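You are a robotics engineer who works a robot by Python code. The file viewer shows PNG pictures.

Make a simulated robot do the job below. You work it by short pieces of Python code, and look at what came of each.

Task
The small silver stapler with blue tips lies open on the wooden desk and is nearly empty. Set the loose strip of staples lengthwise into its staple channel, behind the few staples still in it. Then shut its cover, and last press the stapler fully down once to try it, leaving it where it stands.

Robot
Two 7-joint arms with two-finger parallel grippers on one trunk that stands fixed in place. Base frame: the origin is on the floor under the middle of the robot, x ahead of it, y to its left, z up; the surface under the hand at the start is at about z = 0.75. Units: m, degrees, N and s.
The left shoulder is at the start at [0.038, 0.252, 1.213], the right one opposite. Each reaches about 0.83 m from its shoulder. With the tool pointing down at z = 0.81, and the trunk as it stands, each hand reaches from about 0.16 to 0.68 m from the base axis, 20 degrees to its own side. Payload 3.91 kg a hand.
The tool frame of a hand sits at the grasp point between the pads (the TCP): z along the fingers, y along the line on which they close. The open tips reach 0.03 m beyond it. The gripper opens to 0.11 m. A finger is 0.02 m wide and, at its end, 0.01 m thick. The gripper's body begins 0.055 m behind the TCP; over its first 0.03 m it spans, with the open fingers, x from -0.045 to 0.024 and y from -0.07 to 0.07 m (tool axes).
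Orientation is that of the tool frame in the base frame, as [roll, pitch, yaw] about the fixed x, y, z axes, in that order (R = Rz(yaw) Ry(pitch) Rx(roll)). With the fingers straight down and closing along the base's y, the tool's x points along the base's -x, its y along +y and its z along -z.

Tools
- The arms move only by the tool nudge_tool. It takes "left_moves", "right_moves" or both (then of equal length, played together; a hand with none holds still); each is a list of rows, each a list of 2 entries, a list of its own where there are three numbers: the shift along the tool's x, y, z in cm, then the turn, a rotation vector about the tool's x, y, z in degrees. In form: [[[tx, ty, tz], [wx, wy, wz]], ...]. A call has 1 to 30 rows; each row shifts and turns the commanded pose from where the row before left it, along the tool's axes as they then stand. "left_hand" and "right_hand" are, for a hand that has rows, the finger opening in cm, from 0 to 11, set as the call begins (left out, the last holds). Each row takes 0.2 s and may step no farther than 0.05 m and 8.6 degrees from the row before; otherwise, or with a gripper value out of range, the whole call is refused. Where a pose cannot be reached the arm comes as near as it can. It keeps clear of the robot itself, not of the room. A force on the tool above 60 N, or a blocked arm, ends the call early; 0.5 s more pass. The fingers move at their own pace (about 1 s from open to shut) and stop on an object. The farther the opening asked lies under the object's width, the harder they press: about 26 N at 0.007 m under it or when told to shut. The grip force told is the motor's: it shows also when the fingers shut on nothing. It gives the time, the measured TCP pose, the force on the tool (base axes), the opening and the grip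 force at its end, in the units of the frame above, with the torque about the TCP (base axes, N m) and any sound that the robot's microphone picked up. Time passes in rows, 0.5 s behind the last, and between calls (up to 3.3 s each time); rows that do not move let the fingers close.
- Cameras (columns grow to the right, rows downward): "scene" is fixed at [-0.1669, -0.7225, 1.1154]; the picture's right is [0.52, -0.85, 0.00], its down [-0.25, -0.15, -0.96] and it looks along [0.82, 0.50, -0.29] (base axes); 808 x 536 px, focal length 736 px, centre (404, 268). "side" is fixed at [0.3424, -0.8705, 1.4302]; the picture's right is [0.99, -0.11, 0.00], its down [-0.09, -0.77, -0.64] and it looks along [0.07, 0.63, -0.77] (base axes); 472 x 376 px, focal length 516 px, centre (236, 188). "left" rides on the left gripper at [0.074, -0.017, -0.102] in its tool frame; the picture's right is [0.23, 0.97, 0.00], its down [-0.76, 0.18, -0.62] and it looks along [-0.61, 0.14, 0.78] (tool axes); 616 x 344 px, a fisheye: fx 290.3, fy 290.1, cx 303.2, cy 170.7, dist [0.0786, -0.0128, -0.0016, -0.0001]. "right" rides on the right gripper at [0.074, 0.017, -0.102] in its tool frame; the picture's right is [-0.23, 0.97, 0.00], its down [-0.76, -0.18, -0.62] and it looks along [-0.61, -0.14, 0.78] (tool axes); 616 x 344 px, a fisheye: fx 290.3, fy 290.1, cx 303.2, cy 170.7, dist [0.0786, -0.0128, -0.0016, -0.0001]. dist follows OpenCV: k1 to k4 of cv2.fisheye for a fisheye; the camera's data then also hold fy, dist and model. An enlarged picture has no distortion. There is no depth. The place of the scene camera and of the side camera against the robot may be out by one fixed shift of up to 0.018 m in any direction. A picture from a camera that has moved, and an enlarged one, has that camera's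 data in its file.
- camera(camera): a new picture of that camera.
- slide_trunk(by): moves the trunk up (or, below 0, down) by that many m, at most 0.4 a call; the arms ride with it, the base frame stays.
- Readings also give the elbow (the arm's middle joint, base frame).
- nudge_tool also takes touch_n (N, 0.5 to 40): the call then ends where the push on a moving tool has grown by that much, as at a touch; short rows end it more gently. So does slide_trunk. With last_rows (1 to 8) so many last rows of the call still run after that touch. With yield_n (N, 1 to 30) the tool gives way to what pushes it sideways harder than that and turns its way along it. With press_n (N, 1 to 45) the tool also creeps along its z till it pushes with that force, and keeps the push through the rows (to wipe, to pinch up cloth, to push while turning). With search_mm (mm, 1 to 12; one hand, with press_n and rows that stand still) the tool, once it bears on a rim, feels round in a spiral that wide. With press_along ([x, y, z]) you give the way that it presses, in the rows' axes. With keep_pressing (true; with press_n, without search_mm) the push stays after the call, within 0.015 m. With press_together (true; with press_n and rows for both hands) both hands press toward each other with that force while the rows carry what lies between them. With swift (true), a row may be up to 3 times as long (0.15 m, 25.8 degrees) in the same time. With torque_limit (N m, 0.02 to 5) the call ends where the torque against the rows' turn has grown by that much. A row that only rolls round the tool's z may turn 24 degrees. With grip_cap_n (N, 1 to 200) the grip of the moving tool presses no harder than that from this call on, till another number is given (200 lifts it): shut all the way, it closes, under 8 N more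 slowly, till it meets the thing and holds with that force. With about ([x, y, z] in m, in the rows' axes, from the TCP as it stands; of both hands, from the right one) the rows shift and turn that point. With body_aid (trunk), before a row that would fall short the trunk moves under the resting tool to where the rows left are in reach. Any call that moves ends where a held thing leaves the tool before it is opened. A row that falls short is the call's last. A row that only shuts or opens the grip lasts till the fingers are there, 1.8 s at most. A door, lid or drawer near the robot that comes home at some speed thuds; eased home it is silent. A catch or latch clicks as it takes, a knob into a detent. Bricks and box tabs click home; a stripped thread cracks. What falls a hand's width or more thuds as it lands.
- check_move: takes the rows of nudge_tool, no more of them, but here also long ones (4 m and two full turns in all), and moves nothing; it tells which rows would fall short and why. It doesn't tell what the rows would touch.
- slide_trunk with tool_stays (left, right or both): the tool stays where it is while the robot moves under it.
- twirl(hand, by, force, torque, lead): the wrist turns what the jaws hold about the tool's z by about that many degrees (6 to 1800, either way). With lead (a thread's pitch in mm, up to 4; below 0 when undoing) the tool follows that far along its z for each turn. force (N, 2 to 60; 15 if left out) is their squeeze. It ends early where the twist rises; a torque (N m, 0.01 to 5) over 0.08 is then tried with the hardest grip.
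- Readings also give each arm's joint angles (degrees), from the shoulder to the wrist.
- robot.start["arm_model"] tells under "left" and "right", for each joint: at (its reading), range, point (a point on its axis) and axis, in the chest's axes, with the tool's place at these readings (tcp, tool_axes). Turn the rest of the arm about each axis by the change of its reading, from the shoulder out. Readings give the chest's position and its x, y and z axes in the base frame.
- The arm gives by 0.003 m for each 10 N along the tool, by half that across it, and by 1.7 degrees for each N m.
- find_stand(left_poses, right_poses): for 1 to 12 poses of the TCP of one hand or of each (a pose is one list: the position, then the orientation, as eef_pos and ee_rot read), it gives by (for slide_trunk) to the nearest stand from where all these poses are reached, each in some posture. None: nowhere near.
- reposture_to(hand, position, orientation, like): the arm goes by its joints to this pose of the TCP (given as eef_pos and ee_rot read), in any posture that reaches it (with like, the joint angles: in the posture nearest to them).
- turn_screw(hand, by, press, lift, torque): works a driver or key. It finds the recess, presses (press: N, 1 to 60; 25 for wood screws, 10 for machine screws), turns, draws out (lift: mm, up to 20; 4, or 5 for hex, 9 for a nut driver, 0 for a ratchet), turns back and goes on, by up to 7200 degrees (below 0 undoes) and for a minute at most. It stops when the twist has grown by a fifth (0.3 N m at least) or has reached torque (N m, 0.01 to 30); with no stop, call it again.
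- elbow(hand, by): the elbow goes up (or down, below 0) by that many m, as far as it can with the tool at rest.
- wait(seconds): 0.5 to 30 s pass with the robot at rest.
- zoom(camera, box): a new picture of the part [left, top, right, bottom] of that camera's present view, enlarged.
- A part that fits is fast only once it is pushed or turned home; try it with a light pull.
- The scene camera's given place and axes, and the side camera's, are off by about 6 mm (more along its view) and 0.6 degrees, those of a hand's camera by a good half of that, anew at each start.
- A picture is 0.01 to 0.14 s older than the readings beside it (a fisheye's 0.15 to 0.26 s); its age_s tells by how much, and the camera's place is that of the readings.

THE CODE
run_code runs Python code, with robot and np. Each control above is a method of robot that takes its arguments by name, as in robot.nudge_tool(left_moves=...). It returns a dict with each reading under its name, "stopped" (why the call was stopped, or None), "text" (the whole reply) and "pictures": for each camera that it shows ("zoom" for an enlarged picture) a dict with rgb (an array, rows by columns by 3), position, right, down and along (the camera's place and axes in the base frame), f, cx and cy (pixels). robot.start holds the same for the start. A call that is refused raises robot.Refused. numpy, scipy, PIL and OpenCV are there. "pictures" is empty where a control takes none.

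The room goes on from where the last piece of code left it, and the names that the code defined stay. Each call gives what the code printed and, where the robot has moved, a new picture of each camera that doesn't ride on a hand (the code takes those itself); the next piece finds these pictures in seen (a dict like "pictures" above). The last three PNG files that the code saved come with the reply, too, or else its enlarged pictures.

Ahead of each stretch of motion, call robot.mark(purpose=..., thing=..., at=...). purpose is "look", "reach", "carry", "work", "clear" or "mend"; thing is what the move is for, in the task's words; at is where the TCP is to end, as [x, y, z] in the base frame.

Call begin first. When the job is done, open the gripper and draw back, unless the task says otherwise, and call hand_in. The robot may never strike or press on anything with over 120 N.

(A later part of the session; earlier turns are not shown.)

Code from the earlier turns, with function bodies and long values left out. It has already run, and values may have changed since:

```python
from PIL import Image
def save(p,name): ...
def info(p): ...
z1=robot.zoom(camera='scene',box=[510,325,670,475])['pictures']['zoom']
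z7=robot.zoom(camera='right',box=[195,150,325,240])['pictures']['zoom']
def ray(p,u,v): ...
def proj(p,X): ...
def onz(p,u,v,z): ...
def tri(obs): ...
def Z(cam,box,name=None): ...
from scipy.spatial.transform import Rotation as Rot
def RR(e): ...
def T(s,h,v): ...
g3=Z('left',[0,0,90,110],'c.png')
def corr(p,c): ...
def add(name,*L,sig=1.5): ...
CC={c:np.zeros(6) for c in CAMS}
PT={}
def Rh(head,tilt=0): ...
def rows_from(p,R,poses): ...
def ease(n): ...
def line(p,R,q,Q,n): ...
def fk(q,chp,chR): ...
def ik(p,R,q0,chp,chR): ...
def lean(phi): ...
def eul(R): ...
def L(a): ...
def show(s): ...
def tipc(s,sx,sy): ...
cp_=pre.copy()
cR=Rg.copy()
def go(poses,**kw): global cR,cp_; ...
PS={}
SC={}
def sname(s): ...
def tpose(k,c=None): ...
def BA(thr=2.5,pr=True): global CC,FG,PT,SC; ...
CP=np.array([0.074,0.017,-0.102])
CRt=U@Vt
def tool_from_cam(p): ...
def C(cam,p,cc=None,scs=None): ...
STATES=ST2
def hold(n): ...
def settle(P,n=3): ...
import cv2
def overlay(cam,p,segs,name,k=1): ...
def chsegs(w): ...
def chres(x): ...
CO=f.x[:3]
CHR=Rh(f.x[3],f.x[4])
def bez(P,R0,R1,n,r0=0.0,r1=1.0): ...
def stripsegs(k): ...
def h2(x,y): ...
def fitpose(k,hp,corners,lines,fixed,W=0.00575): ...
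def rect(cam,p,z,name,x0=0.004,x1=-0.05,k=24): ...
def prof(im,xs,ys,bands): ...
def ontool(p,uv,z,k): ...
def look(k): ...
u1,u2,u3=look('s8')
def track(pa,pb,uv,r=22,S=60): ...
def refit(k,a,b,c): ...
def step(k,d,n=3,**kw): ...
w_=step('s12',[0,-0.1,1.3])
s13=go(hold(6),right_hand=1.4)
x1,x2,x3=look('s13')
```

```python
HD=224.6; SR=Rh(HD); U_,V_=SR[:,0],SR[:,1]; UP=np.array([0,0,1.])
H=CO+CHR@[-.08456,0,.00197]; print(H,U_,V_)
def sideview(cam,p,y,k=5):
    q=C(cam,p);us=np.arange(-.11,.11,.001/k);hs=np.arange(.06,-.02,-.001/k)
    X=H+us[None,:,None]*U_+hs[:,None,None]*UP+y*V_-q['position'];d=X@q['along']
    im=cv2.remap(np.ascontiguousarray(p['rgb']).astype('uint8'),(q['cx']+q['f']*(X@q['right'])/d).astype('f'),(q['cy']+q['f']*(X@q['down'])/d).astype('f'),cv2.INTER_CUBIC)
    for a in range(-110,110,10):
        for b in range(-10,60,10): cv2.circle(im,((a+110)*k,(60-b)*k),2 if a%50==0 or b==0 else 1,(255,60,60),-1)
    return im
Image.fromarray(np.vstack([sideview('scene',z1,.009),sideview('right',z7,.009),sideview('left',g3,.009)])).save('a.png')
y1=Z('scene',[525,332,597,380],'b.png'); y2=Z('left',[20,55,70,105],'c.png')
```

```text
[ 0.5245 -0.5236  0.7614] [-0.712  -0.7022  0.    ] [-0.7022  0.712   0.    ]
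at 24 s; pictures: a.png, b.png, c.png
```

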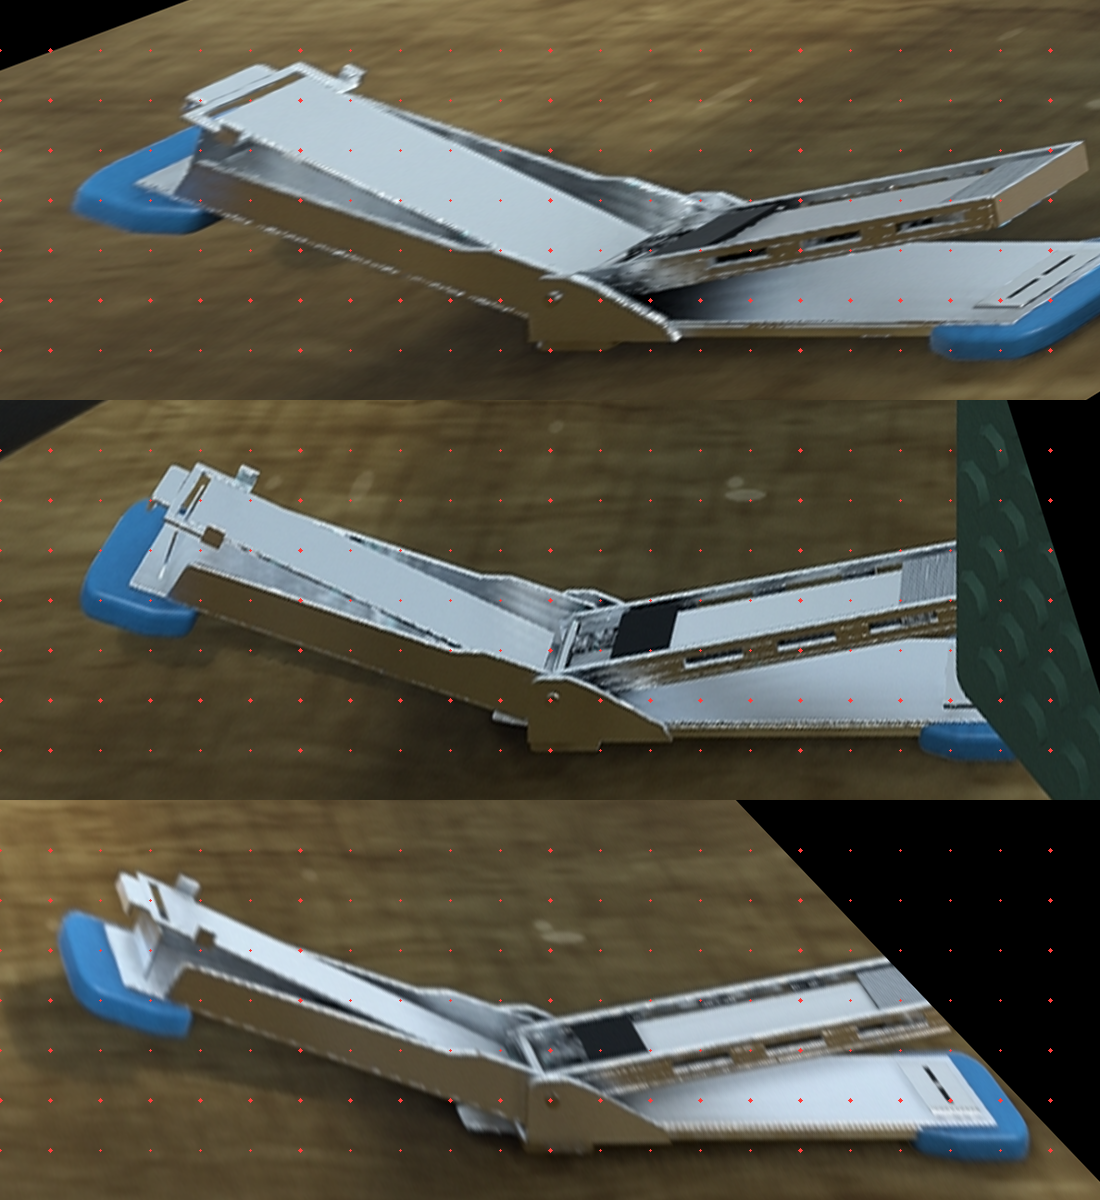

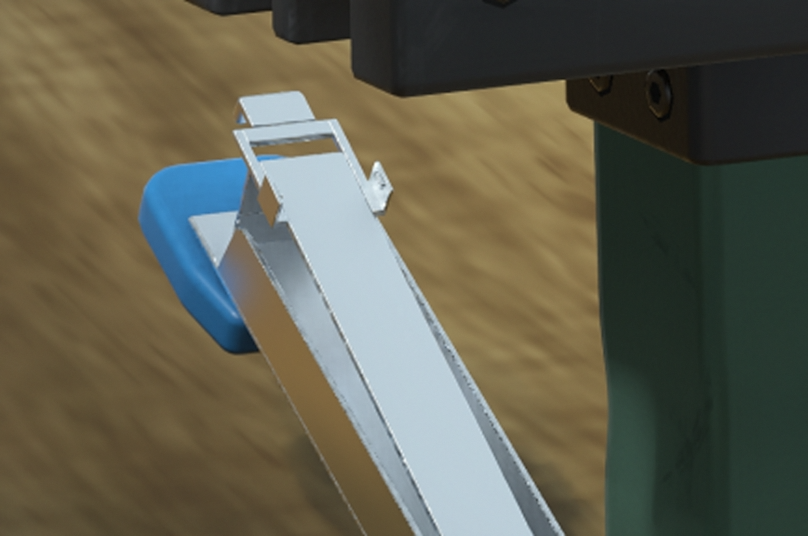

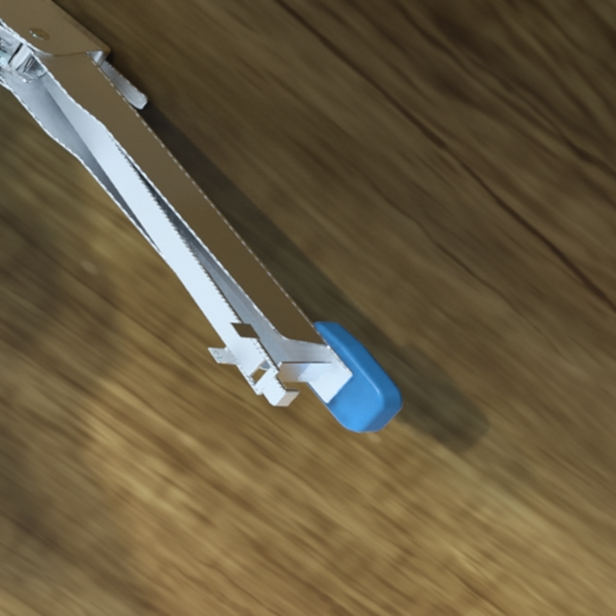

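```python
TZ=0.7497
def leanR(phi): return Rot.from_rotvec(U_*np.radians(phi)).as_matrix()@SR
def cov(th,r,n,y=0):
    t=np.radians(th); return H+(U_*np.cos(t)+UP*np.sin(t))*r+(-U_*np.sin(t)+UP*np.cos(t))*n+V_*y
def grid(a,b,c,s=.002): return np.stack(np.meshgrid(*[np.linspace(l,h,max(2,int((h-l)/s)+1)) for l,h in(a,b,c)]),-1).reshape(-1,3)
def stapler_pts(th):
    G=np.vstack([grid((.072,.096),(.004,.010),(-.0105,.0105)),grid((0,.085),(-.006,.005),(-.008,.008)),grid((.06,.092),(-.014,-.004),(-.007,.007))])
    return np.vstack([[cov(th,*g) for g in G],CO+grid((-.085,0),(-.006,.006),(0,.008))@CHR.T])
def boxes(w): 
    B=[((-.045,-.07,-.11),(.024,.07,-.055)),((.05,-.005,-.13),(.1,.04,-.085))]
    for s in(1,-1):
        for t,z0,z1 in((.0107,.005,.03),(.016,-.055,.005)):
            y=sorted([s*w/2,s*(w/2+t)]);B.append(((-.01,y[0],z0),(.01,y[1],z1)))
    return B
def clear(p,R,w,P):
    Q=(P-p)@R;d=1;zt=1
    for a,b in boxes(w):
        d=min(d,np.linalg.norm(np.maximum(0,np.maximum(np.array(a)-Q,Q-np.array(b))),axis=1).min())
        zt=min(zt,(p+grid(*zip(a,b),s=1)@R.T)[:,2].min()-TZ)
    return round(d*1000,1),round(zt*1000,1)
RL=leanR(45);WO=0.05
padtip=H+U_*(-.091)+V_*0.002; padtip[2]=TZ+0.0115
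entry=padtip-RL@[0,WO/2,.03]
pathA=bez([cp_,cp_-cR[:,2]*.075,entry-RL[:,2]*.085+UP*.01,entry-RL[:,2]*.05,entry],cR,RL,20,.1,.7)
P=stapler_pts(162)
for p,R in pathA: print(p,clear(p,R,WO,P))
cpt=np.array([.01,WO/2,.03-.017])
def sweep(th): return (cov(th,.082,.0095,.010)-RL@cpt,RL)
print(entry,sweep(162)[0],RL.T@(sweep(162)[0]-entry))
print(robot.check_move(right_moves=rows_from(cp_,cR,pathA+[sweep(t) for t in(160,140,120,100,80,60)]+[(cov(16,.083,.012)+UP*.03,SR),(cov(0,.083,.005)+UP*.03,SR)]))['text'])
```

```text
[ 0.4909 -0.5557  0.8045] (np.float64(18.2), np.float64(23.5))
[ 0.4918 -0.5544  0.8103] (np.float64(19.5), np.float64(29.2))
[ 0.4936 -0.5512  0.8186] (np.float64(23.8), np.float64(37.6))
[ 0.4965 -0.5452  0.8281] (np.float64(31.0), np.float64(47.1))
[ 0.5006 -0.5358  0.8376] (np.float64(40.5), np.float64(55.9))
[ 0.506  -0.5232  0.8458] (np.float64(49.2), np.float64(62.2))
[ 0.5126 -0.5082  0.852 ] (np.float64(52.5), np.float64(65.5))
[ 0.5201 -0.492   0.8555] (np.float64(48.1), np.float64(65.7))
[ 0.528  -0.4762  0.8563] (np.float64(43.0), np.float64(63.5))
[ 0.5361 -0.4623  0.8544] (np.float64(37.7), np.float64(59.6))
[ 0.5441 -0.4516  0.8502] (np.float64(32.1), np.float64(54.3))
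[ 0.5516 -0.4445  0.8442] (np.float64(27.4), np.float64(48.0))
[ 0.5586 -0.4412  0.837 ] (np.float64(23.4), np.float64(40.8))
[ 0.5649 -0.441   0.8293] (np.float64(16.7), np.float64(33.1))
[ 0.5705 -0.443   0.8217] (np.float64(11.0), np.float64(25.5))
[ 0.5754 -0.4463  0.8146] (np.float64(5.4), np.float64(18.5))
[ 0.5795 -0.4499  0.8086] (np.float64(5.0), np.float64(12.5))
[ 0.5827 -0.453   0.804 ] (np.float64(5.2), np.float64(7.9))
[ 0.5847 -0.455   0.8011] (np.float64(5.2), np.float64(5.0))
[ 0.5854 -0.4557  0.8001] (np.float64(5.2), np.float64(3.9))
[ 0.5854 -0.4557  0.8001] [ 0.5882 -0.4586  0.8046] [ 0.0001 -0.006  -0.0003]
every row is in reach
at 24 s; pictures: scene, side
```

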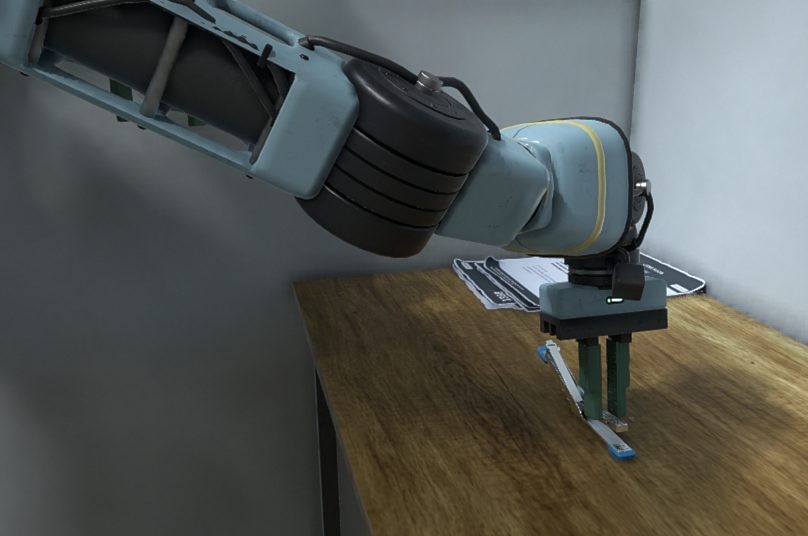

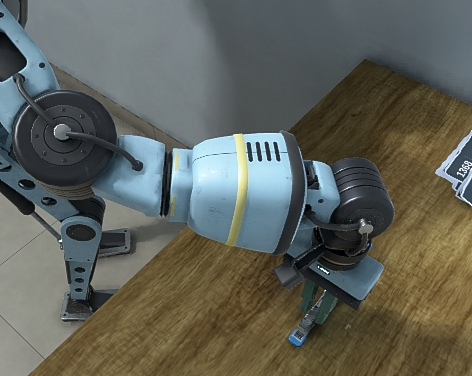

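```python
robot.mark(purpose='reach',thing="stapler's cover",at=L(entry))
s14=go(settle(pathA,3),right_hand=5.0); STATES['s14']=s14
a1=Z('right',[200,0,420,200],'a.png'); PS[id(a1)]='s14'; a2=Z('scene',[500,320,660,470],'b.png'); a3=Z('scene',[570,388,642,438],'c.png')
```

```text
t | 28.8 | stopped | None | eef_pos=[0.5874, -0.4555, 0.7997] | ee_rot=[-135.1, 0.1, -135.2] | contact_force=[0.0, 0.2, 0.0] | mean force=[-0.43, -0.08, 0.21] | moment=[-0.04, -0.02, 0.01] | grip_width=0.0501 | grip_force=0.0 | joint angles=[54.2, 42.1, -51.5, 75.7, 9.1, -67.3, -6.7] | elbow=[0.2092, -0.4596, 1.0119] | joints allow a turn about the tool's z of=[250.0, -210.0]
cmd [ 0.5854 -0.4557  0.8001] err mm [ 2.   0.2 -0.4] [-0.1  -0.21 -0.07]
at 29 s; pictures: scene, side, a.png, b.png, c.png
```

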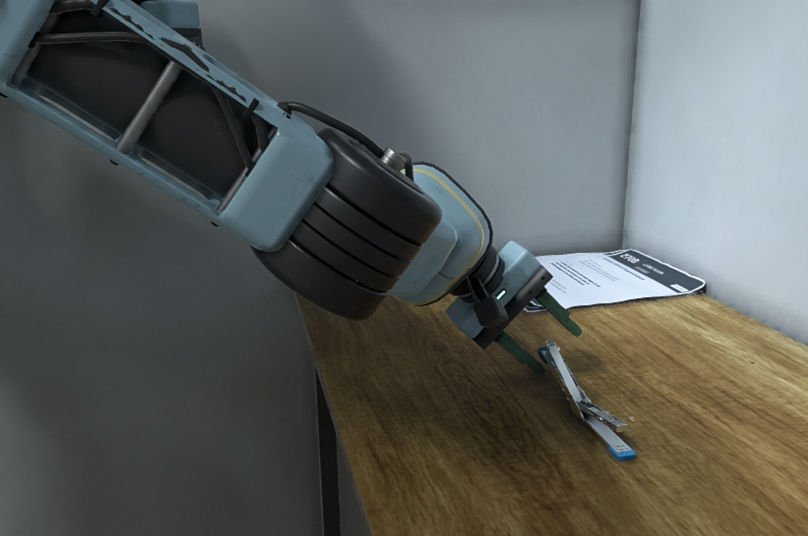

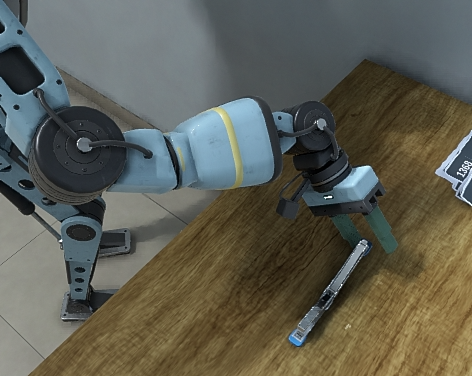

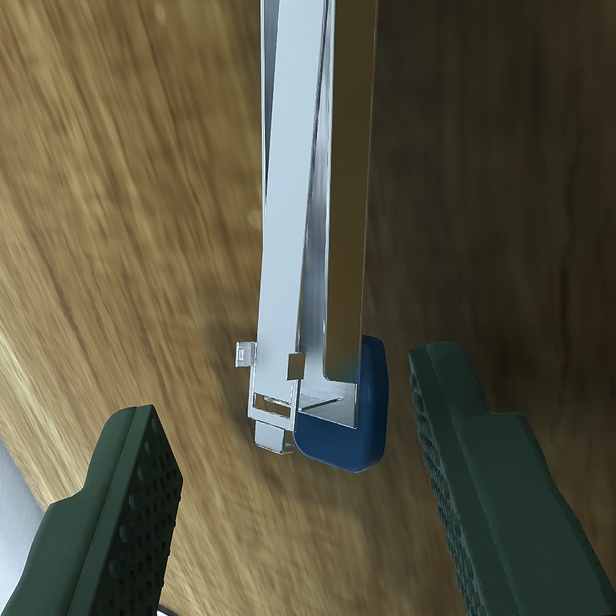

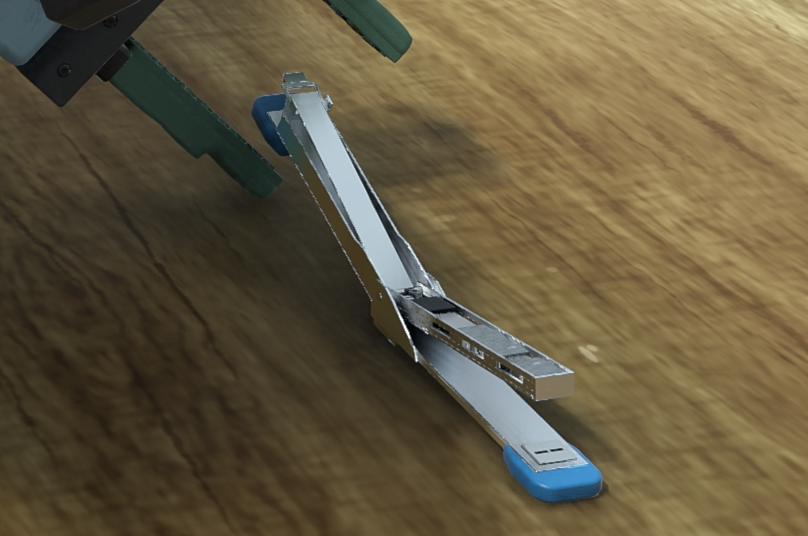

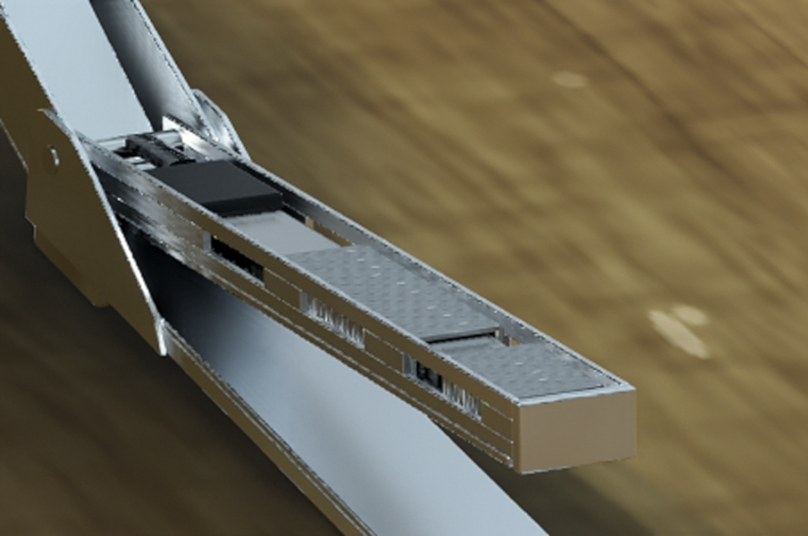

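```python
cpt=np.array([.01,WO/2,.03-.019])
ths=166+(108-166)*ease(14); pathB=[]
off=entry-sweep(166)[0]
for t in ths:
    p,R=sweep(t); pathB.append((p+off*np.clip((t-161)/5,0,1),R))
robot.mark(purpose='work',thing="stapler's cover",at=L(pathB[-1][0]))
s15=go(settle(pathB,2)); STATES['s15']=s15
b1=robot.camera(camera='right')['pictures']['right']; save(b1,'a.png'); b2=Z('scene',[480,280,700,470],'b.png'); b3=Z('scene',[570,388,642,438],'c.png')
track(a3,b3,(580,430),r=60,S=40)
```

```text
t | 32.1 | stopped | None | eef_pos=[0.5559, -0.4923, 0.8625] | ee_rot=[-135.1, 0.1, -135.2] | contact_force=[0.6, -1.1, -0.4] | mean force=[-0.19, 0.04, -0.06] | moment=[-0.03, 0.0, -0.02] | grip_width=0.0501 | grip_force=0.1 | joint angles=[51.9, 53.4, -47.3, 89.7, 15.8, -72.3, -9.0] | elbow=[0.1748, -0.5047, 1.0425] | joints allow a turn about the tool's z of=[260.0, -190.0]
cmd [ 0.556  -0.4923  0.8619] err mm [-0.1  0.   0.6] [-0.1  -0.21 -0.07]
track [20.4  4.8] 0.69
at 32 s; pictures: scene, side, a.png, b.png, c.png
```

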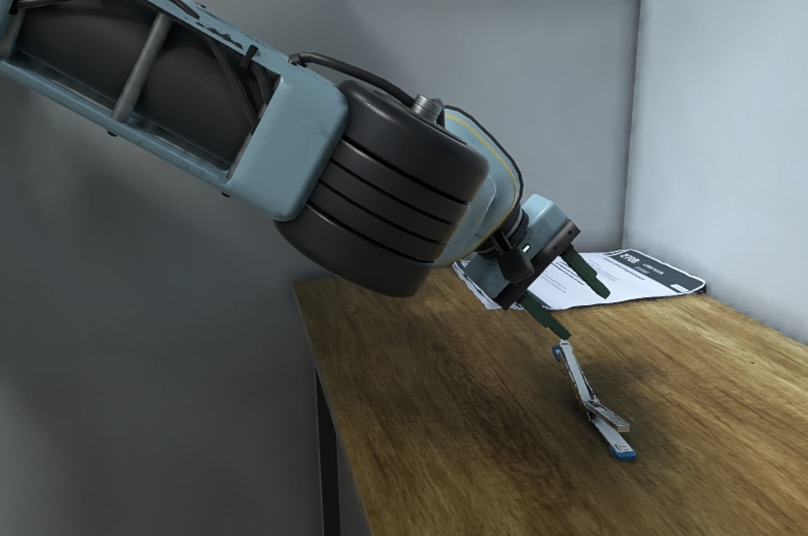

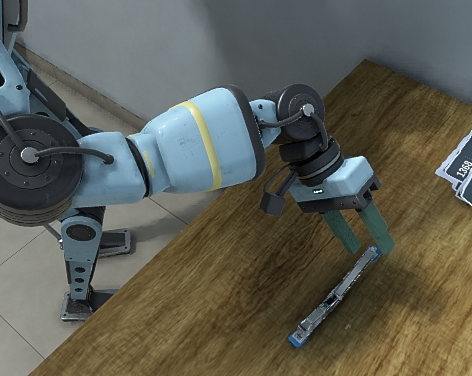

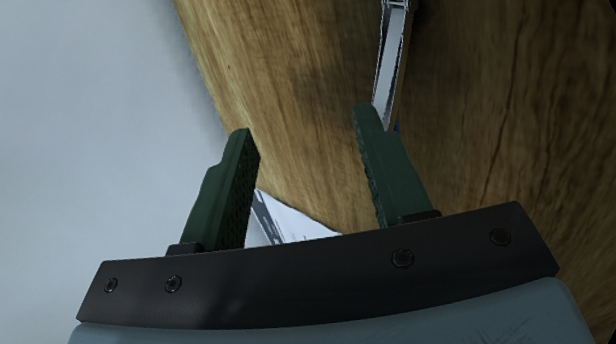

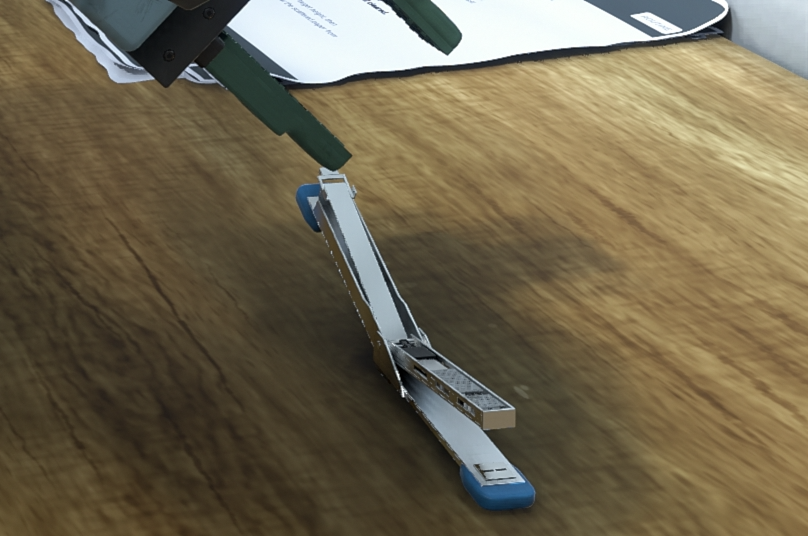

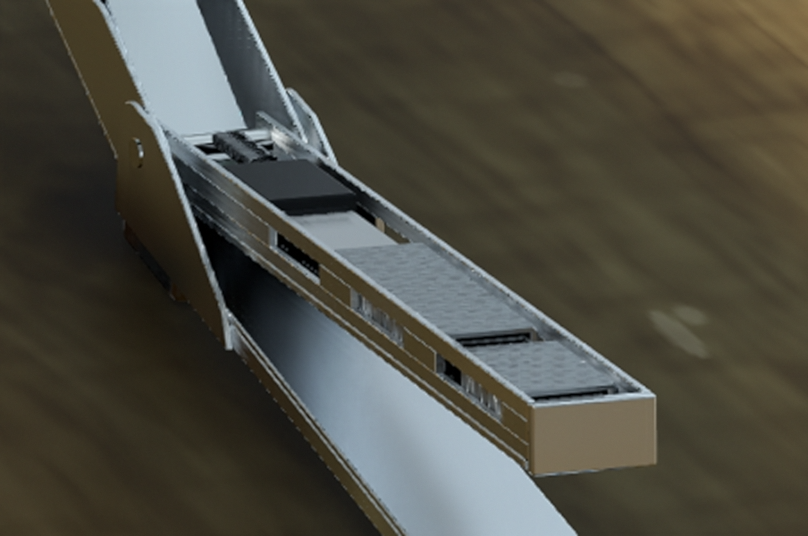

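```python
c1=Z('side',[282,235,392,352]); overlay('side',c1,[],'a.png',2)
c2=Z('scene',[535,332,607,380],'b.png'); c3=Z('left',[0,0,90,110],'c.png')
for n,uv in dict(frontL=(532,405),frontR=(656,396),hingeL=(138,152),cheekL=(230,350)).items(): print(n,onz(C('scene',b3),*uv,PT[n][2]),PT[n])
```

```text
frontL [ 0.4611 -0.5789  0.7789] [ 0.4615 -0.5778  0.7789]
frontR [ 0.4689 -0.5876  0.7785] [ 0.4699 -0.5859  0.7785]
hingeL [ 0.5239 -0.5241  0.7614] [ 0.5184 -0.5174  0.7614]
cheekL [ 0.5058 -0.5396  0.7526] [ 0.5018 -0.5346  0.7526]
at 32 s; pictures: a.png, b.png, c.png
```

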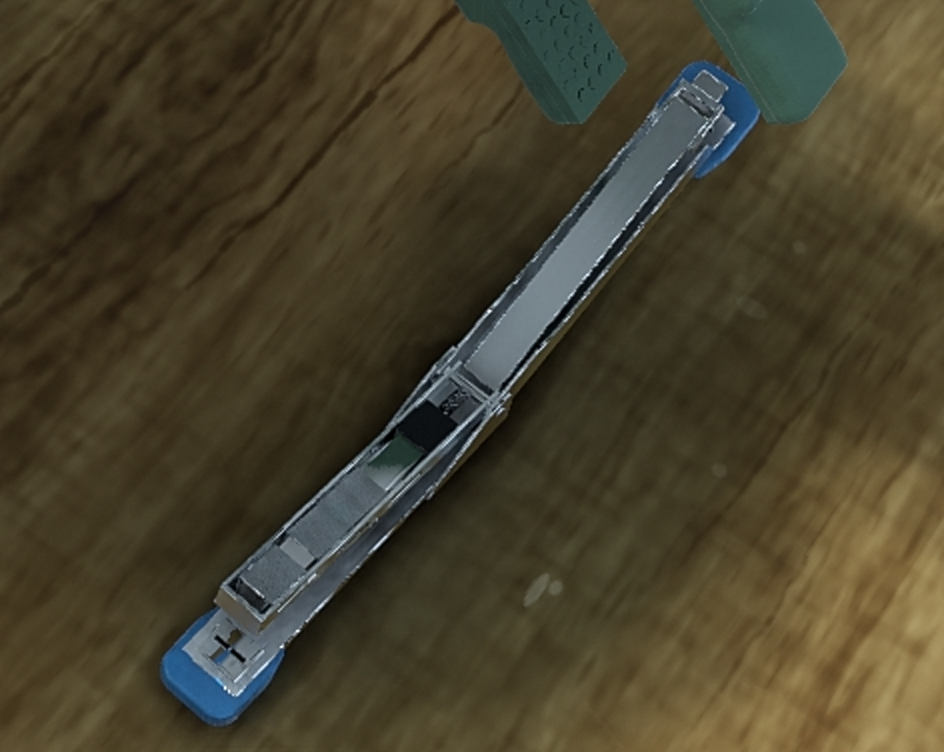

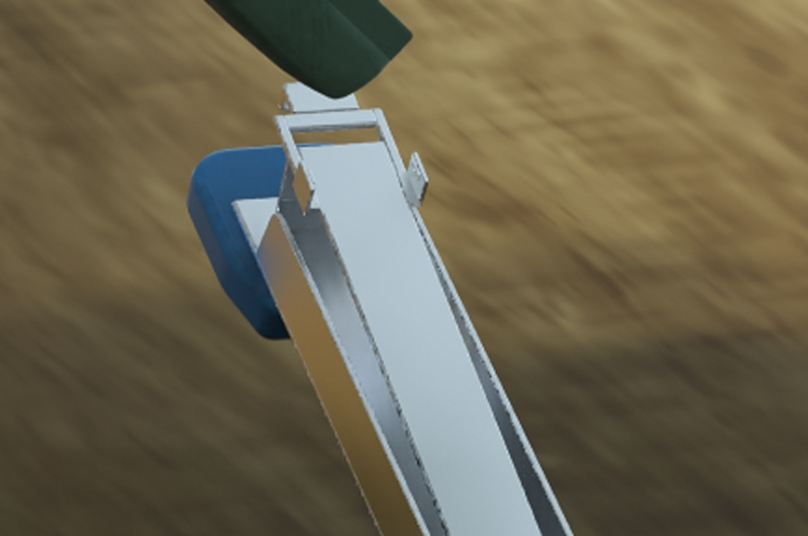

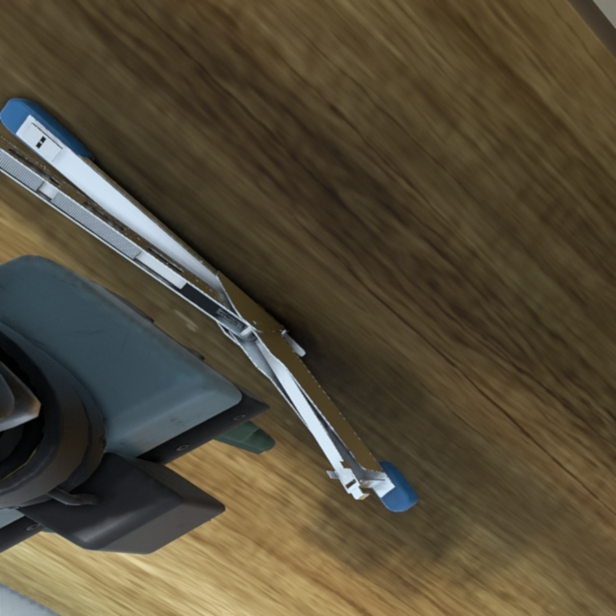

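```python
bl=tri([(C('scene',c2),320,83),(C('side',c1),*h2(711,75)),(C('left',c3),361,497)]); print(bl,PT['blade'])
fL=tri([(C('scene',b3),532,405),(C('side',c1),*h2(220,585))]); fR=tri([(C('scene',b3),656,396),(C('side',c1),*h2(263,620))]); hL=tri([(C('scene',b3),138,152),(C('left',c3),257,323)]); print(fL,fR,hL)
fc=(fL[0]+fR[0])/2; d=fc-bl[0]; HD=np.degrees(np.arctan2(d[1],d[0]))%360; print(HD)
H0=H.copy(); CO0=CO.copy()
SR=Rh(HD);U_,V_=SR[:,0],SR[:,1]; CO=np.r_[fc[:2],CO0[2]]; CHR=Rh(HD,10.38); H=CO+CHR@[-.08456,0,.00197]; print(H,hL[0]-V_*.0087)
def rotH(a): return Rot.from_rotvec(np.cross(UP,U_)*np.radians(a)).as_matrix()
def pinch(th,r,back,n=.006):
    R=Rh(HD,back);p=cov(162,r,n)-R[:,2]*.03;D=rotH(162-th);return H+D@(p-H),D@R
chp=np.array(s15['chest position']);chR=np.array(s15['chest axes']).T;print(chp)
for r_,back in((.04,18),(.04,10),(.05,10),(.055,5),(.055,0),(.04,0)):
    p,R=pinch(162,r_,back); sq=[(p-R[:,2]*.04,R),(p,R)]+[pinch(t,r_,back) for t in(140,120,100,85,70)]
    print(r_,back,robot.check_move(right_moves=rows_from(cp_,cR,sq))['text'])
    print([clear(*pinch(t,r_,back),.03,stapler_pts(t)) for t in(162,120,100,85,70)])
```

```text
(array([ 0.593 , -0.4775,  0.7981]), [np.float64(1.0), np.float64(0.9), np.float64(0.4)]) [ 0.5836 -0.4645  0.797 ]
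(array([ 0.4616, -0.5788,  0.7786]), [np.float64(0.0), np.float64(0.0)]) (array([ 0.4692, -0.5874,  0.7783]), [np.float64(0.1), np.float64(0.1)]) (array([ 0.5242, -0.5241,  0.7613]), [np.float64(0.1), np.float64(0.1)])
219.6298846723727
[ 0.5292 -0.5303  0.7614] [ 0.5297 -0.5308  0.7613]
[0.019  0.0003 1.2176]
0.04 18 right hand would fall short: row 2 (row 2: the arm is stretched; short by 0.036 m and 1.0 degrees; another posture of the arm reaches the last pose; with body_aid the robot looks for a place from which the rows are in reach)
[(np.float64(7.0), np.float64(15.2)), (np.float64(7.0), np.float64(39.3)), (np.float64(7.0), np.float64(43.1)), (np.float64(7.0), np.float64(25.6)), (np.float64(7.0), np.float64(-13.1))]
0.04 10 right hand would fall short: row 7 (row 7: the arm is stretched; short by 0.004 m and 3.0 degrees; the last pose is in reach with the trunk moved by -0.1 m; with body_aid the robot looks for a place from which the rows are in reach)
[(np.float64(7.0), np.float64(16.6)), (np.float64(7.0), np.float64(38.0)), (np.float64(7.0), np.float64(42.0)), (np.float64(7.0), np.float64(4.9)), (np.float64(7.0), np.float64(-31.7))]
0.05 10 every row is in reach
[(np.float64(7.0), np.float64(19.7)), (np.float64(7.0), np.float64(46.7)), (np.float64(7.0), np.float64(51.9)), (np.float64(7.0), np.float64(14.9)), (np.float64(7.0), np.float64(-22.3))]
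0.055 5 right hand would fall short: row 7 (row 7: the arm is stretched; short by 0.006 m and 5.0 degrees; the last pose is in reach with the trunk moved by -0.1 m; with body_aid the robot looks for a place from which the rows are in reach)
[(np.float64(6.6), np.float64(22.1)), (np.float64(6.6), np.float64(50.3)), (np.float64(6.6), np.float64(43.6)), (np.float64(6.6), np.float64(7.4)), (np.float64(6.6), np.float64(-28.4))]
0.055 0 right hand would fall short: row 7 (row 7: the arm is stretched; short by 0.012 m and 9.0 degrees; the last pose is in reach with the trunk moved by -0.1 m; with body_aid the robot looks for a place from which the rows are in reach)
[(np.float64(7.0), np.float64(23.0)), (np.float64(7.0), np.float64(49.6)), (np.float64(7.0), np.float64(30.5)), (np.float64(7.0), np.float64(-4.6)), (np.float64(7.0), np.float64(-40.1))]
0.04 0 right hand would fall short: row 7 (row 7: the arm is stretched; short by 0.013 m and 14.0 degrees; the last pose is in reach with the trunk moved by -0.1 m; with body_aid the robot looks for a place from which the rows are in reach)
[(np.float64(7.0), np.float64(18.3)), (np.float64(7.0), np.float64(36.6)), (np.float64(7.0), np.float64(15.7)), (np.float64(7.0), np.float64(-19.5)), (np.float64(7.0), np.float64(-54.2))]
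at 32 s; pictures: scene, side
```

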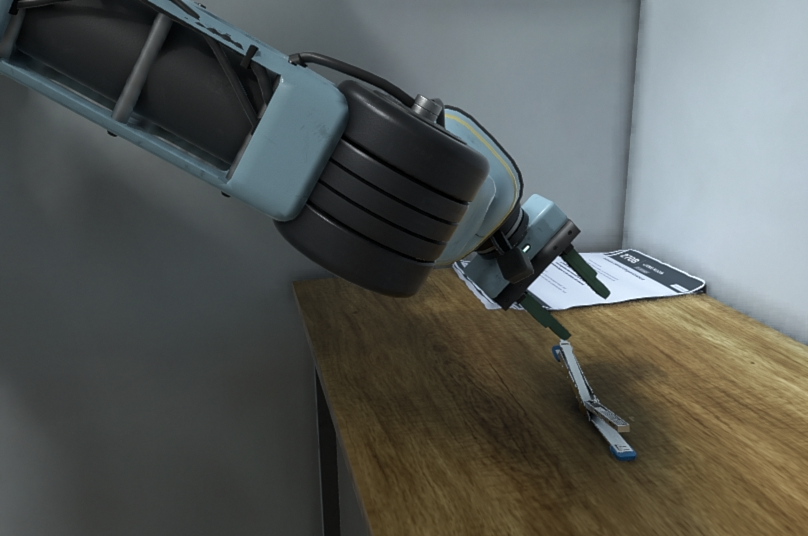

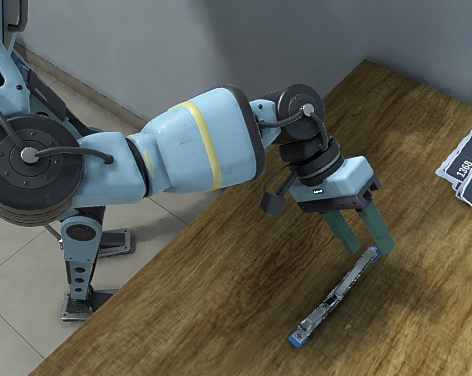

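```python
e1=Z('scene',[440,170,600,320]); e2=Z('side',[262,140,362,220])
t,R=tpose('s15')
def camsegs(t,R,a=.016,b=.016,c0=.006,c1=-.034):
    K=np.array([[x,y,z] for x in(-a,a) for y in(-b,b) for z in(c0,c1)]);Wp=t+(CP+(K+CC['right'][:3]*[1,1,0])@CRt.T)@R.T
    return [(Wp[i],Wp[j],(255,255,0)) for i in range(8) for j in range(i) if bin(i^j).count('1')==1]
overlay('scene',e1,camsegs(t,R),'a.png'); overlay('side',e2,camsegs(t,R),'b.png',2); overlay('left',c3,camsegs(t,R),'c.png')
```

```text
at 32 s; pictures: a.png, b.png, c.png
```

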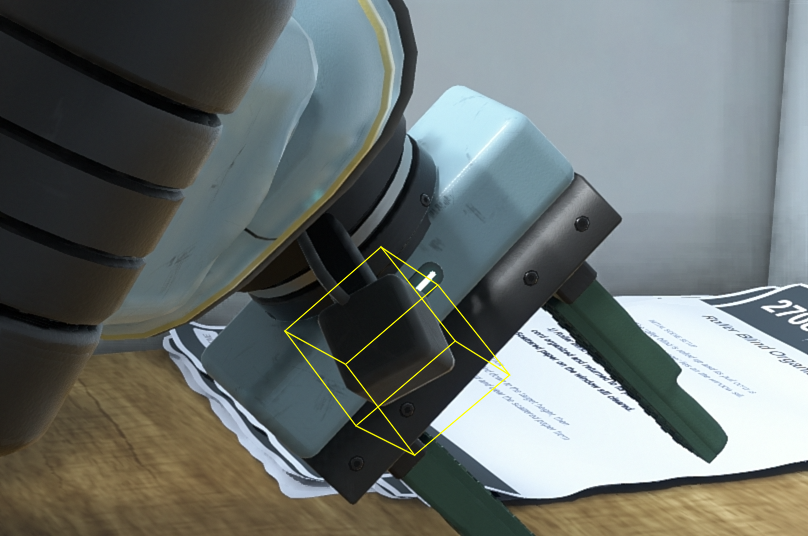

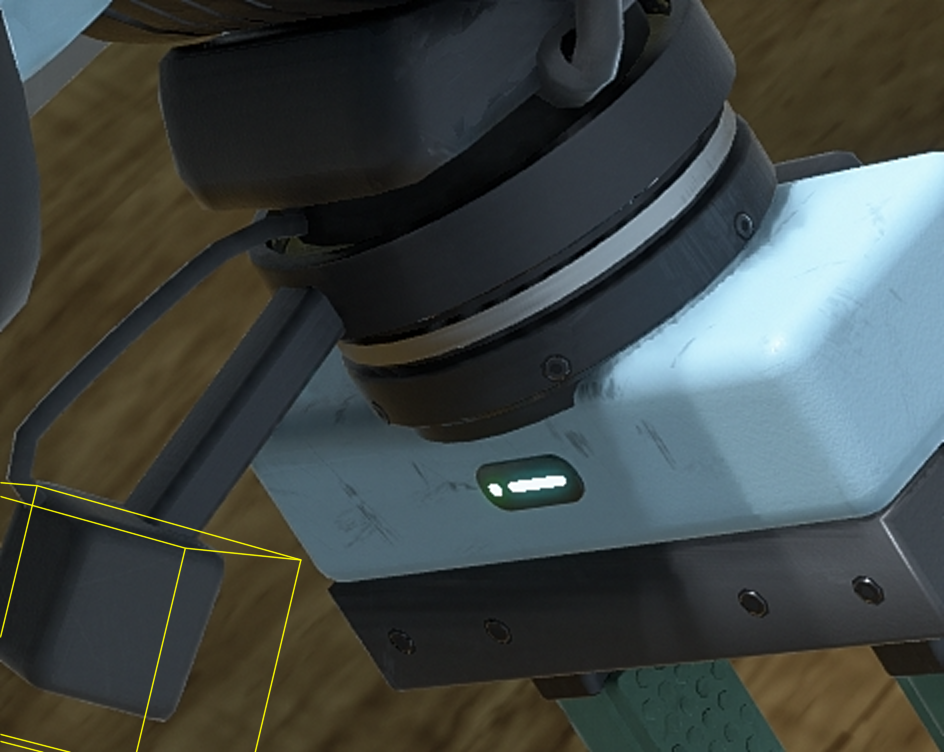

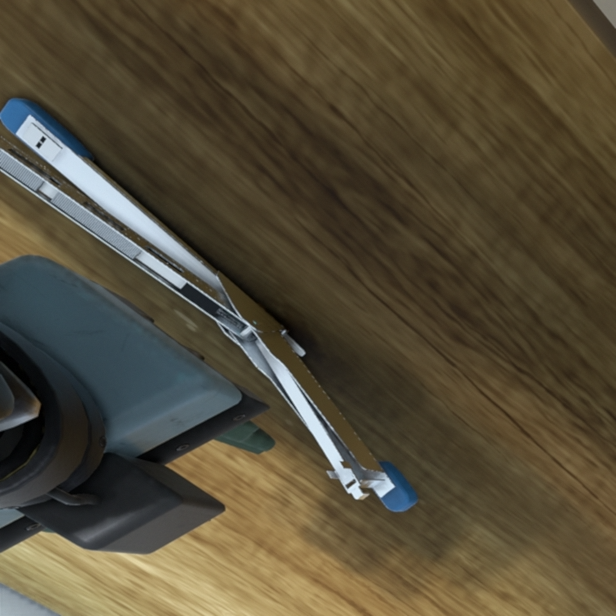

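```python
H1,HD1=H.copy(),HD; HD0=224.7
KC=CP+(np.array([[x,y,z] for x in(-.015,.015) for y in(-.015,.015) for z in(0,-.035)])+CC['right'][:3]*[1,1,0])@CRt.T
def sm(a): a=np.clip(a,0,1); return a*a*(3-2*a)
from scipy.interpolate import PchipInterpolator as PI
pit=PI([22,35,55,72,85,100,120,140,162],[-4,-18,-44,-63,-68,-61.5,-42,-22,0])
rad=PI([22,60,75,100,110,162],[.0775,.078,.0785,.0805,.081,.081])
def grip_pose(th):
    b=sm((162-th)/52); Hh=H1+(H0-H1)*b; hd=HD1+(HD0-HD1)*b; Uh=Rh(hd)[:,0]; t=np.radians(th)
    G=Hh+(Uh*np.cos(t)+UP*np.sin(t))*float(rad(th))+(-Uh*np.sin(t)+UP*np.cos(t))*.007
    R=Rh(hd,float(pit(th))); return G-R[:,2]*.022,R
gp,gR=grip_pose(162); print(gp)
pathC=bez([cp_,cp_+[.015,0,.005],gp+UP*.06,gp],cR,gR,14,0,.65)
P=stapler_pts(162); print([tuple(map(float,clear(p,R,.038,P))) for p,R in pathC])
sw=[grip_pose(t) for t in np.linspace(155,22,15)]
for t,(p,R) in zip(np.linspace(155,22,15),sw): print(round(t),p,round(((p+KC@R.T)[:,2].min()-TZ)*1000),(p-R[:,2]*.19))
print(robot.check_move(right_moves=rows_from(cp_,cR,pathC+sw))['text'])
print(max(np.linalg.norm(r[1]) for r in rows_from(cp_,cR,pathC)))
```

```text
[ 0.5902 -0.4798  0.8018]
[(25.1, 70.2), (25.1, 70.7), (25.1, 71.3), (25.4, 72.0), (26.8, 72.8), (26.8, 73.7), (25.0, 73.5), (20.2, 69.8), (13.9, 61.7), (11.7, 51.6), (9.6, 41.1), (8.5, 31.5), (8.5, 24.6), (8.5, 22.1)]
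155 [ 0.5855 -0.4827  0.8111] 140 [ 0.5678 -0.4976  0.9997]
146 [ 0.5769 -0.4865  0.8226] 134 [ 0.536  -0.5218  1.0048]
136 [ 0.5665 -0.491   0.8324] 124 [ 0.5048 -0.547   1.0031]
126 [ 0.5554 -0.4969  0.8402] 111 [ 0.4753 -0.5729  0.9948]
117 [ 0.5443 -0.5047  0.8459] 95 [ 0.4483 -0.5989  0.98  ]
108 [ 0.5337 -0.5145  0.849 ] 74 [ 0.4226 -0.6244  0.9571]
98 [ 0.5235 -0.5246  0.8501] 54 [ 0.4035 -0.6433  0.9372]
88 [ 0.5136 -0.5344  0.8495] 41 [ 0.3888 -0.6578  0.9223]
79 [ 0.5044 -0.5435  0.8487] 43 [ 0.3804 -0.6662  0.9241]
70 [ 0.496  -0.5518  0.8477] 56 [ 0.3776 -0.669   0.9391]
60 [ 0.4891 -0.5586  0.8465] 84 [ 0.385  -0.6616  0.9677]
50 [ 0.4835 -0.5642  0.8431] 108 [ 0.3997 -0.647   0.9922]
41 [ 0.4794 -0.5682  0.8375] 130 [ 0.4211 -0.6259  1.0089]
32 [ 0.4763 -0.5712  0.8292] 145 [ 0.4437 -0.6036  1.0136]
22 [ 0.4742 -0.5733  0.8189] 153 [ 0.4648 -0.5827  1.0084]
every row is in reach
10.538960041083284
at 32 s; pictures: scene, side
```

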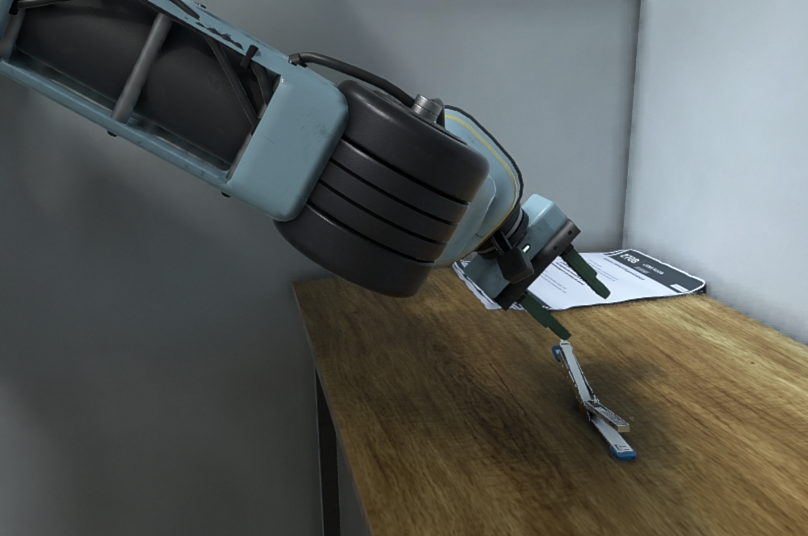

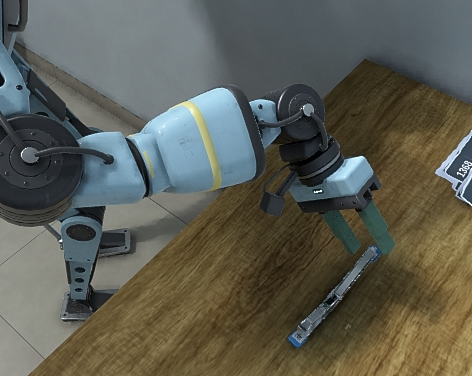

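```python
pathC=bez([cp_,cp_+[.015,0,.005],gp+UP*.06,gp],cR,gR,17,0,.7)
print(max(np.linalg.norm(r[1]) for r in rows_from(cp_,cR,pathC)),min(clear(p,R,.036,P)[0] for p,R in pathC))
robot.mark(purpose='mend',thing="stapler's cover",at=L(gp))
s16=go(settle(pathC,3),right_hand=3.6); STATES['s16']=s16
d1=Z('right',[220,10,400,190],'a.png'); PS[id(d1)]='s16'; d2=Z('scene',[520,318,620,384],'b.png')
def bluesegs(th): 
    K=[cov(th,r,n,y) for r in(.072,.096) for n in(.004,.010) for y in(-.0105,.0105)]
    return [(K[i],K[j],(255,255,0)) for i in range(8) for j in range(i) if bin(i^j).count('1')==1]
SC['s16']=np.r_[cp_-s16['right_eef_pos'],0,0,0]
overlay('right',d1,bluesegs(162),'a.png'); overlay('scene',d2,bluesegs(162),'b.png')
```

```text
8.117244897549318 7.4
t | 37.1 | stopped | None | eef_pos=[0.5906, -0.4808, 0.8018] | ee_rot=[-179.9, -0.3, -140.3] | contact_force=[0.1, -0.6, 0.1] | mean force=[-0.14, 0.13, 0.27] | moment=[-0.02, -0.02, 0.01] | grip_width=0.0351 | grip_force=0.0 | joint angles=[75.6, 30.2, -42.1, 27.4, 51.2, -78.5, -50.2] | elbow=[0.3021, -0.4022, 1.073] | joints allow a turn about the tool's z of=[230.0, -120.0]
cmd [ 0.5902 -0.4798  0.8018] err mm [ 0.4 -1.   0. ] [ 0.1   0.3  -0.07]
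at 37 s; pictures: scene, side, a.png, b.png
```

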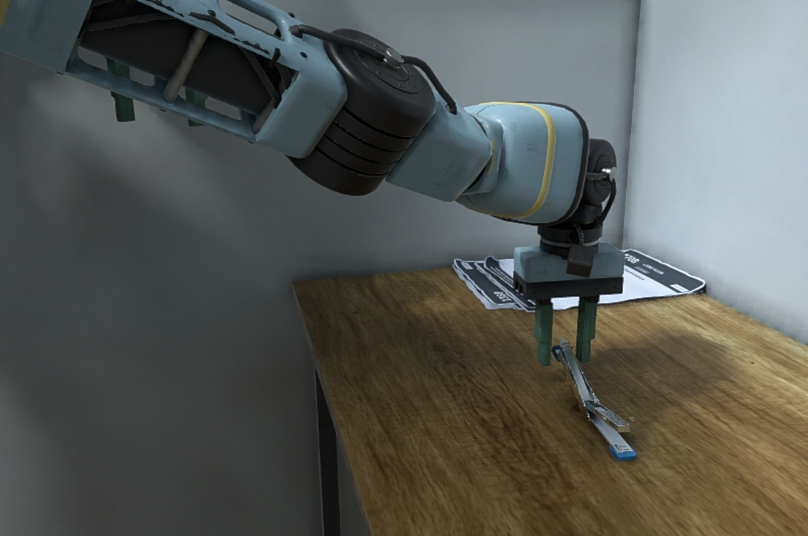

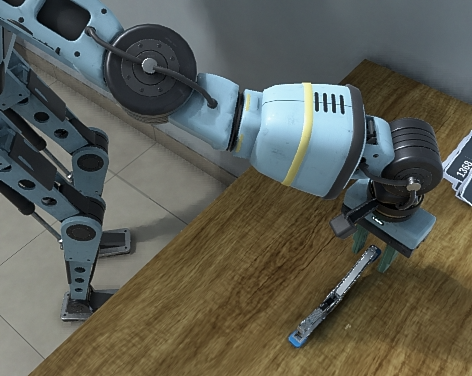

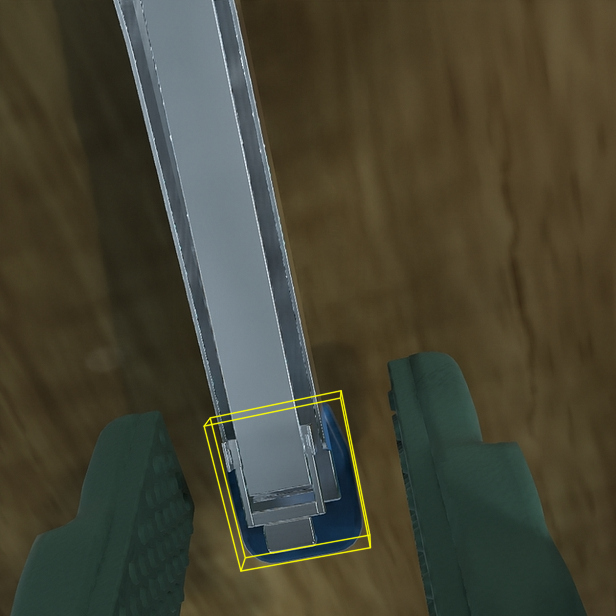

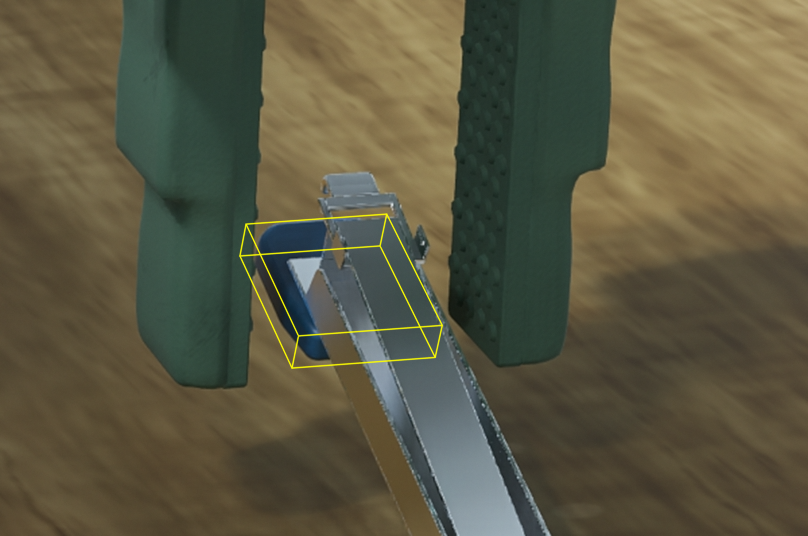

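```python
PV=gR.T@(cov(162,.085,.007)-gp); print(PV)
rad=PI([22,60,75,100,110,162],[.0815,.082,.0825,.0845,.085,.085])
def grip_pose(th):
    b=sm((162-th)/52); Hh=H1+(H0-H1)*b; hd=HD1+(HD0-HD1)*b; Uh=Rh(hd)[:,0]; t=np.radians(th)
    G=Hh+(Uh*np.cos(t)+UP*np.sin(t))*float(rad(th))+(-Uh*np.sin(t)+UP*np.cos(t))*.007
    R=Rh(hd,float(pit(th))); return G-R@PV,R
robot.mark(purpose='work',thing="stapler's cover",at=L(grip_pose(22)[0]))
s=go(hold(6),right_hand=0,grip_cap_n=6)
if 0.015<s['right_grip_width']<0.0225:
    pathD=[grip_pose(t) for t in 162+(104-162)*ease(14)]
    s17=go(settle(pathD,2)); STATES['s17']=s17
b2=Z('scene',[480,280,700,470],'b.png'); b4=Z('scene',[570,388,642,438],'c.png'); save(robot.camera(camera='right')['pictures']['right'],'a.png')
```

```text
[-0.0038  0.      0.0208]
t | 39.7 | stopped | None | eef_pos=[0.5902, -0.4801, 0.8011] | ee_rot=[-180.0, 0.1, -140.3] | contact_force=[0.8, 0.4, 0.2] | mean force=[-0.01, 0.07, 0.08] | moment=[0.03, -0.05, 0.01] | grip_width=0.019 | grip_force=7.0 | joint angles=[75.3, 30.4, -41.8, 27.9, 51.3, -78.3, -50.1] | elbow=[0.3032, -0.4034, 1.0721] | joints allow a turn about the tool's z of=[230.0, -120.0]
cmd [ 0.5902 -0.4798  0.8018] err mm [-0.  -0.3 -0.7] [-0.   -0.1  -0.07]
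t | 43.0 | stopped | None | eef_pos=[0.5303, -0.5179, 0.8492] | ee_rot=[-179.9, 58.4, -135.4] | contact_force=[-0.4, 1.0, 0.4] | mean force=[-0.31, -0.17, 0.05] | moment=[0.02, 0.01, 0.01] | grip_width=0.0188 | grip_force=7.2 | joint angles=[37.8, 46.9, -3.6, 54.4, 104.0, -67.4, -84.5] | elbow=[0.1451, -0.4951, 1.0073] | joints allow a turn about the tool's z of=[260.0, -80.0]
cmd [ 0.5299 -0.5182  0.8495] err mm [ 0.4  0.3 -0.3] [0.19 0.2  0.05]
at 43 s; pictures: scene, side, b.png, c.png, a.png
```

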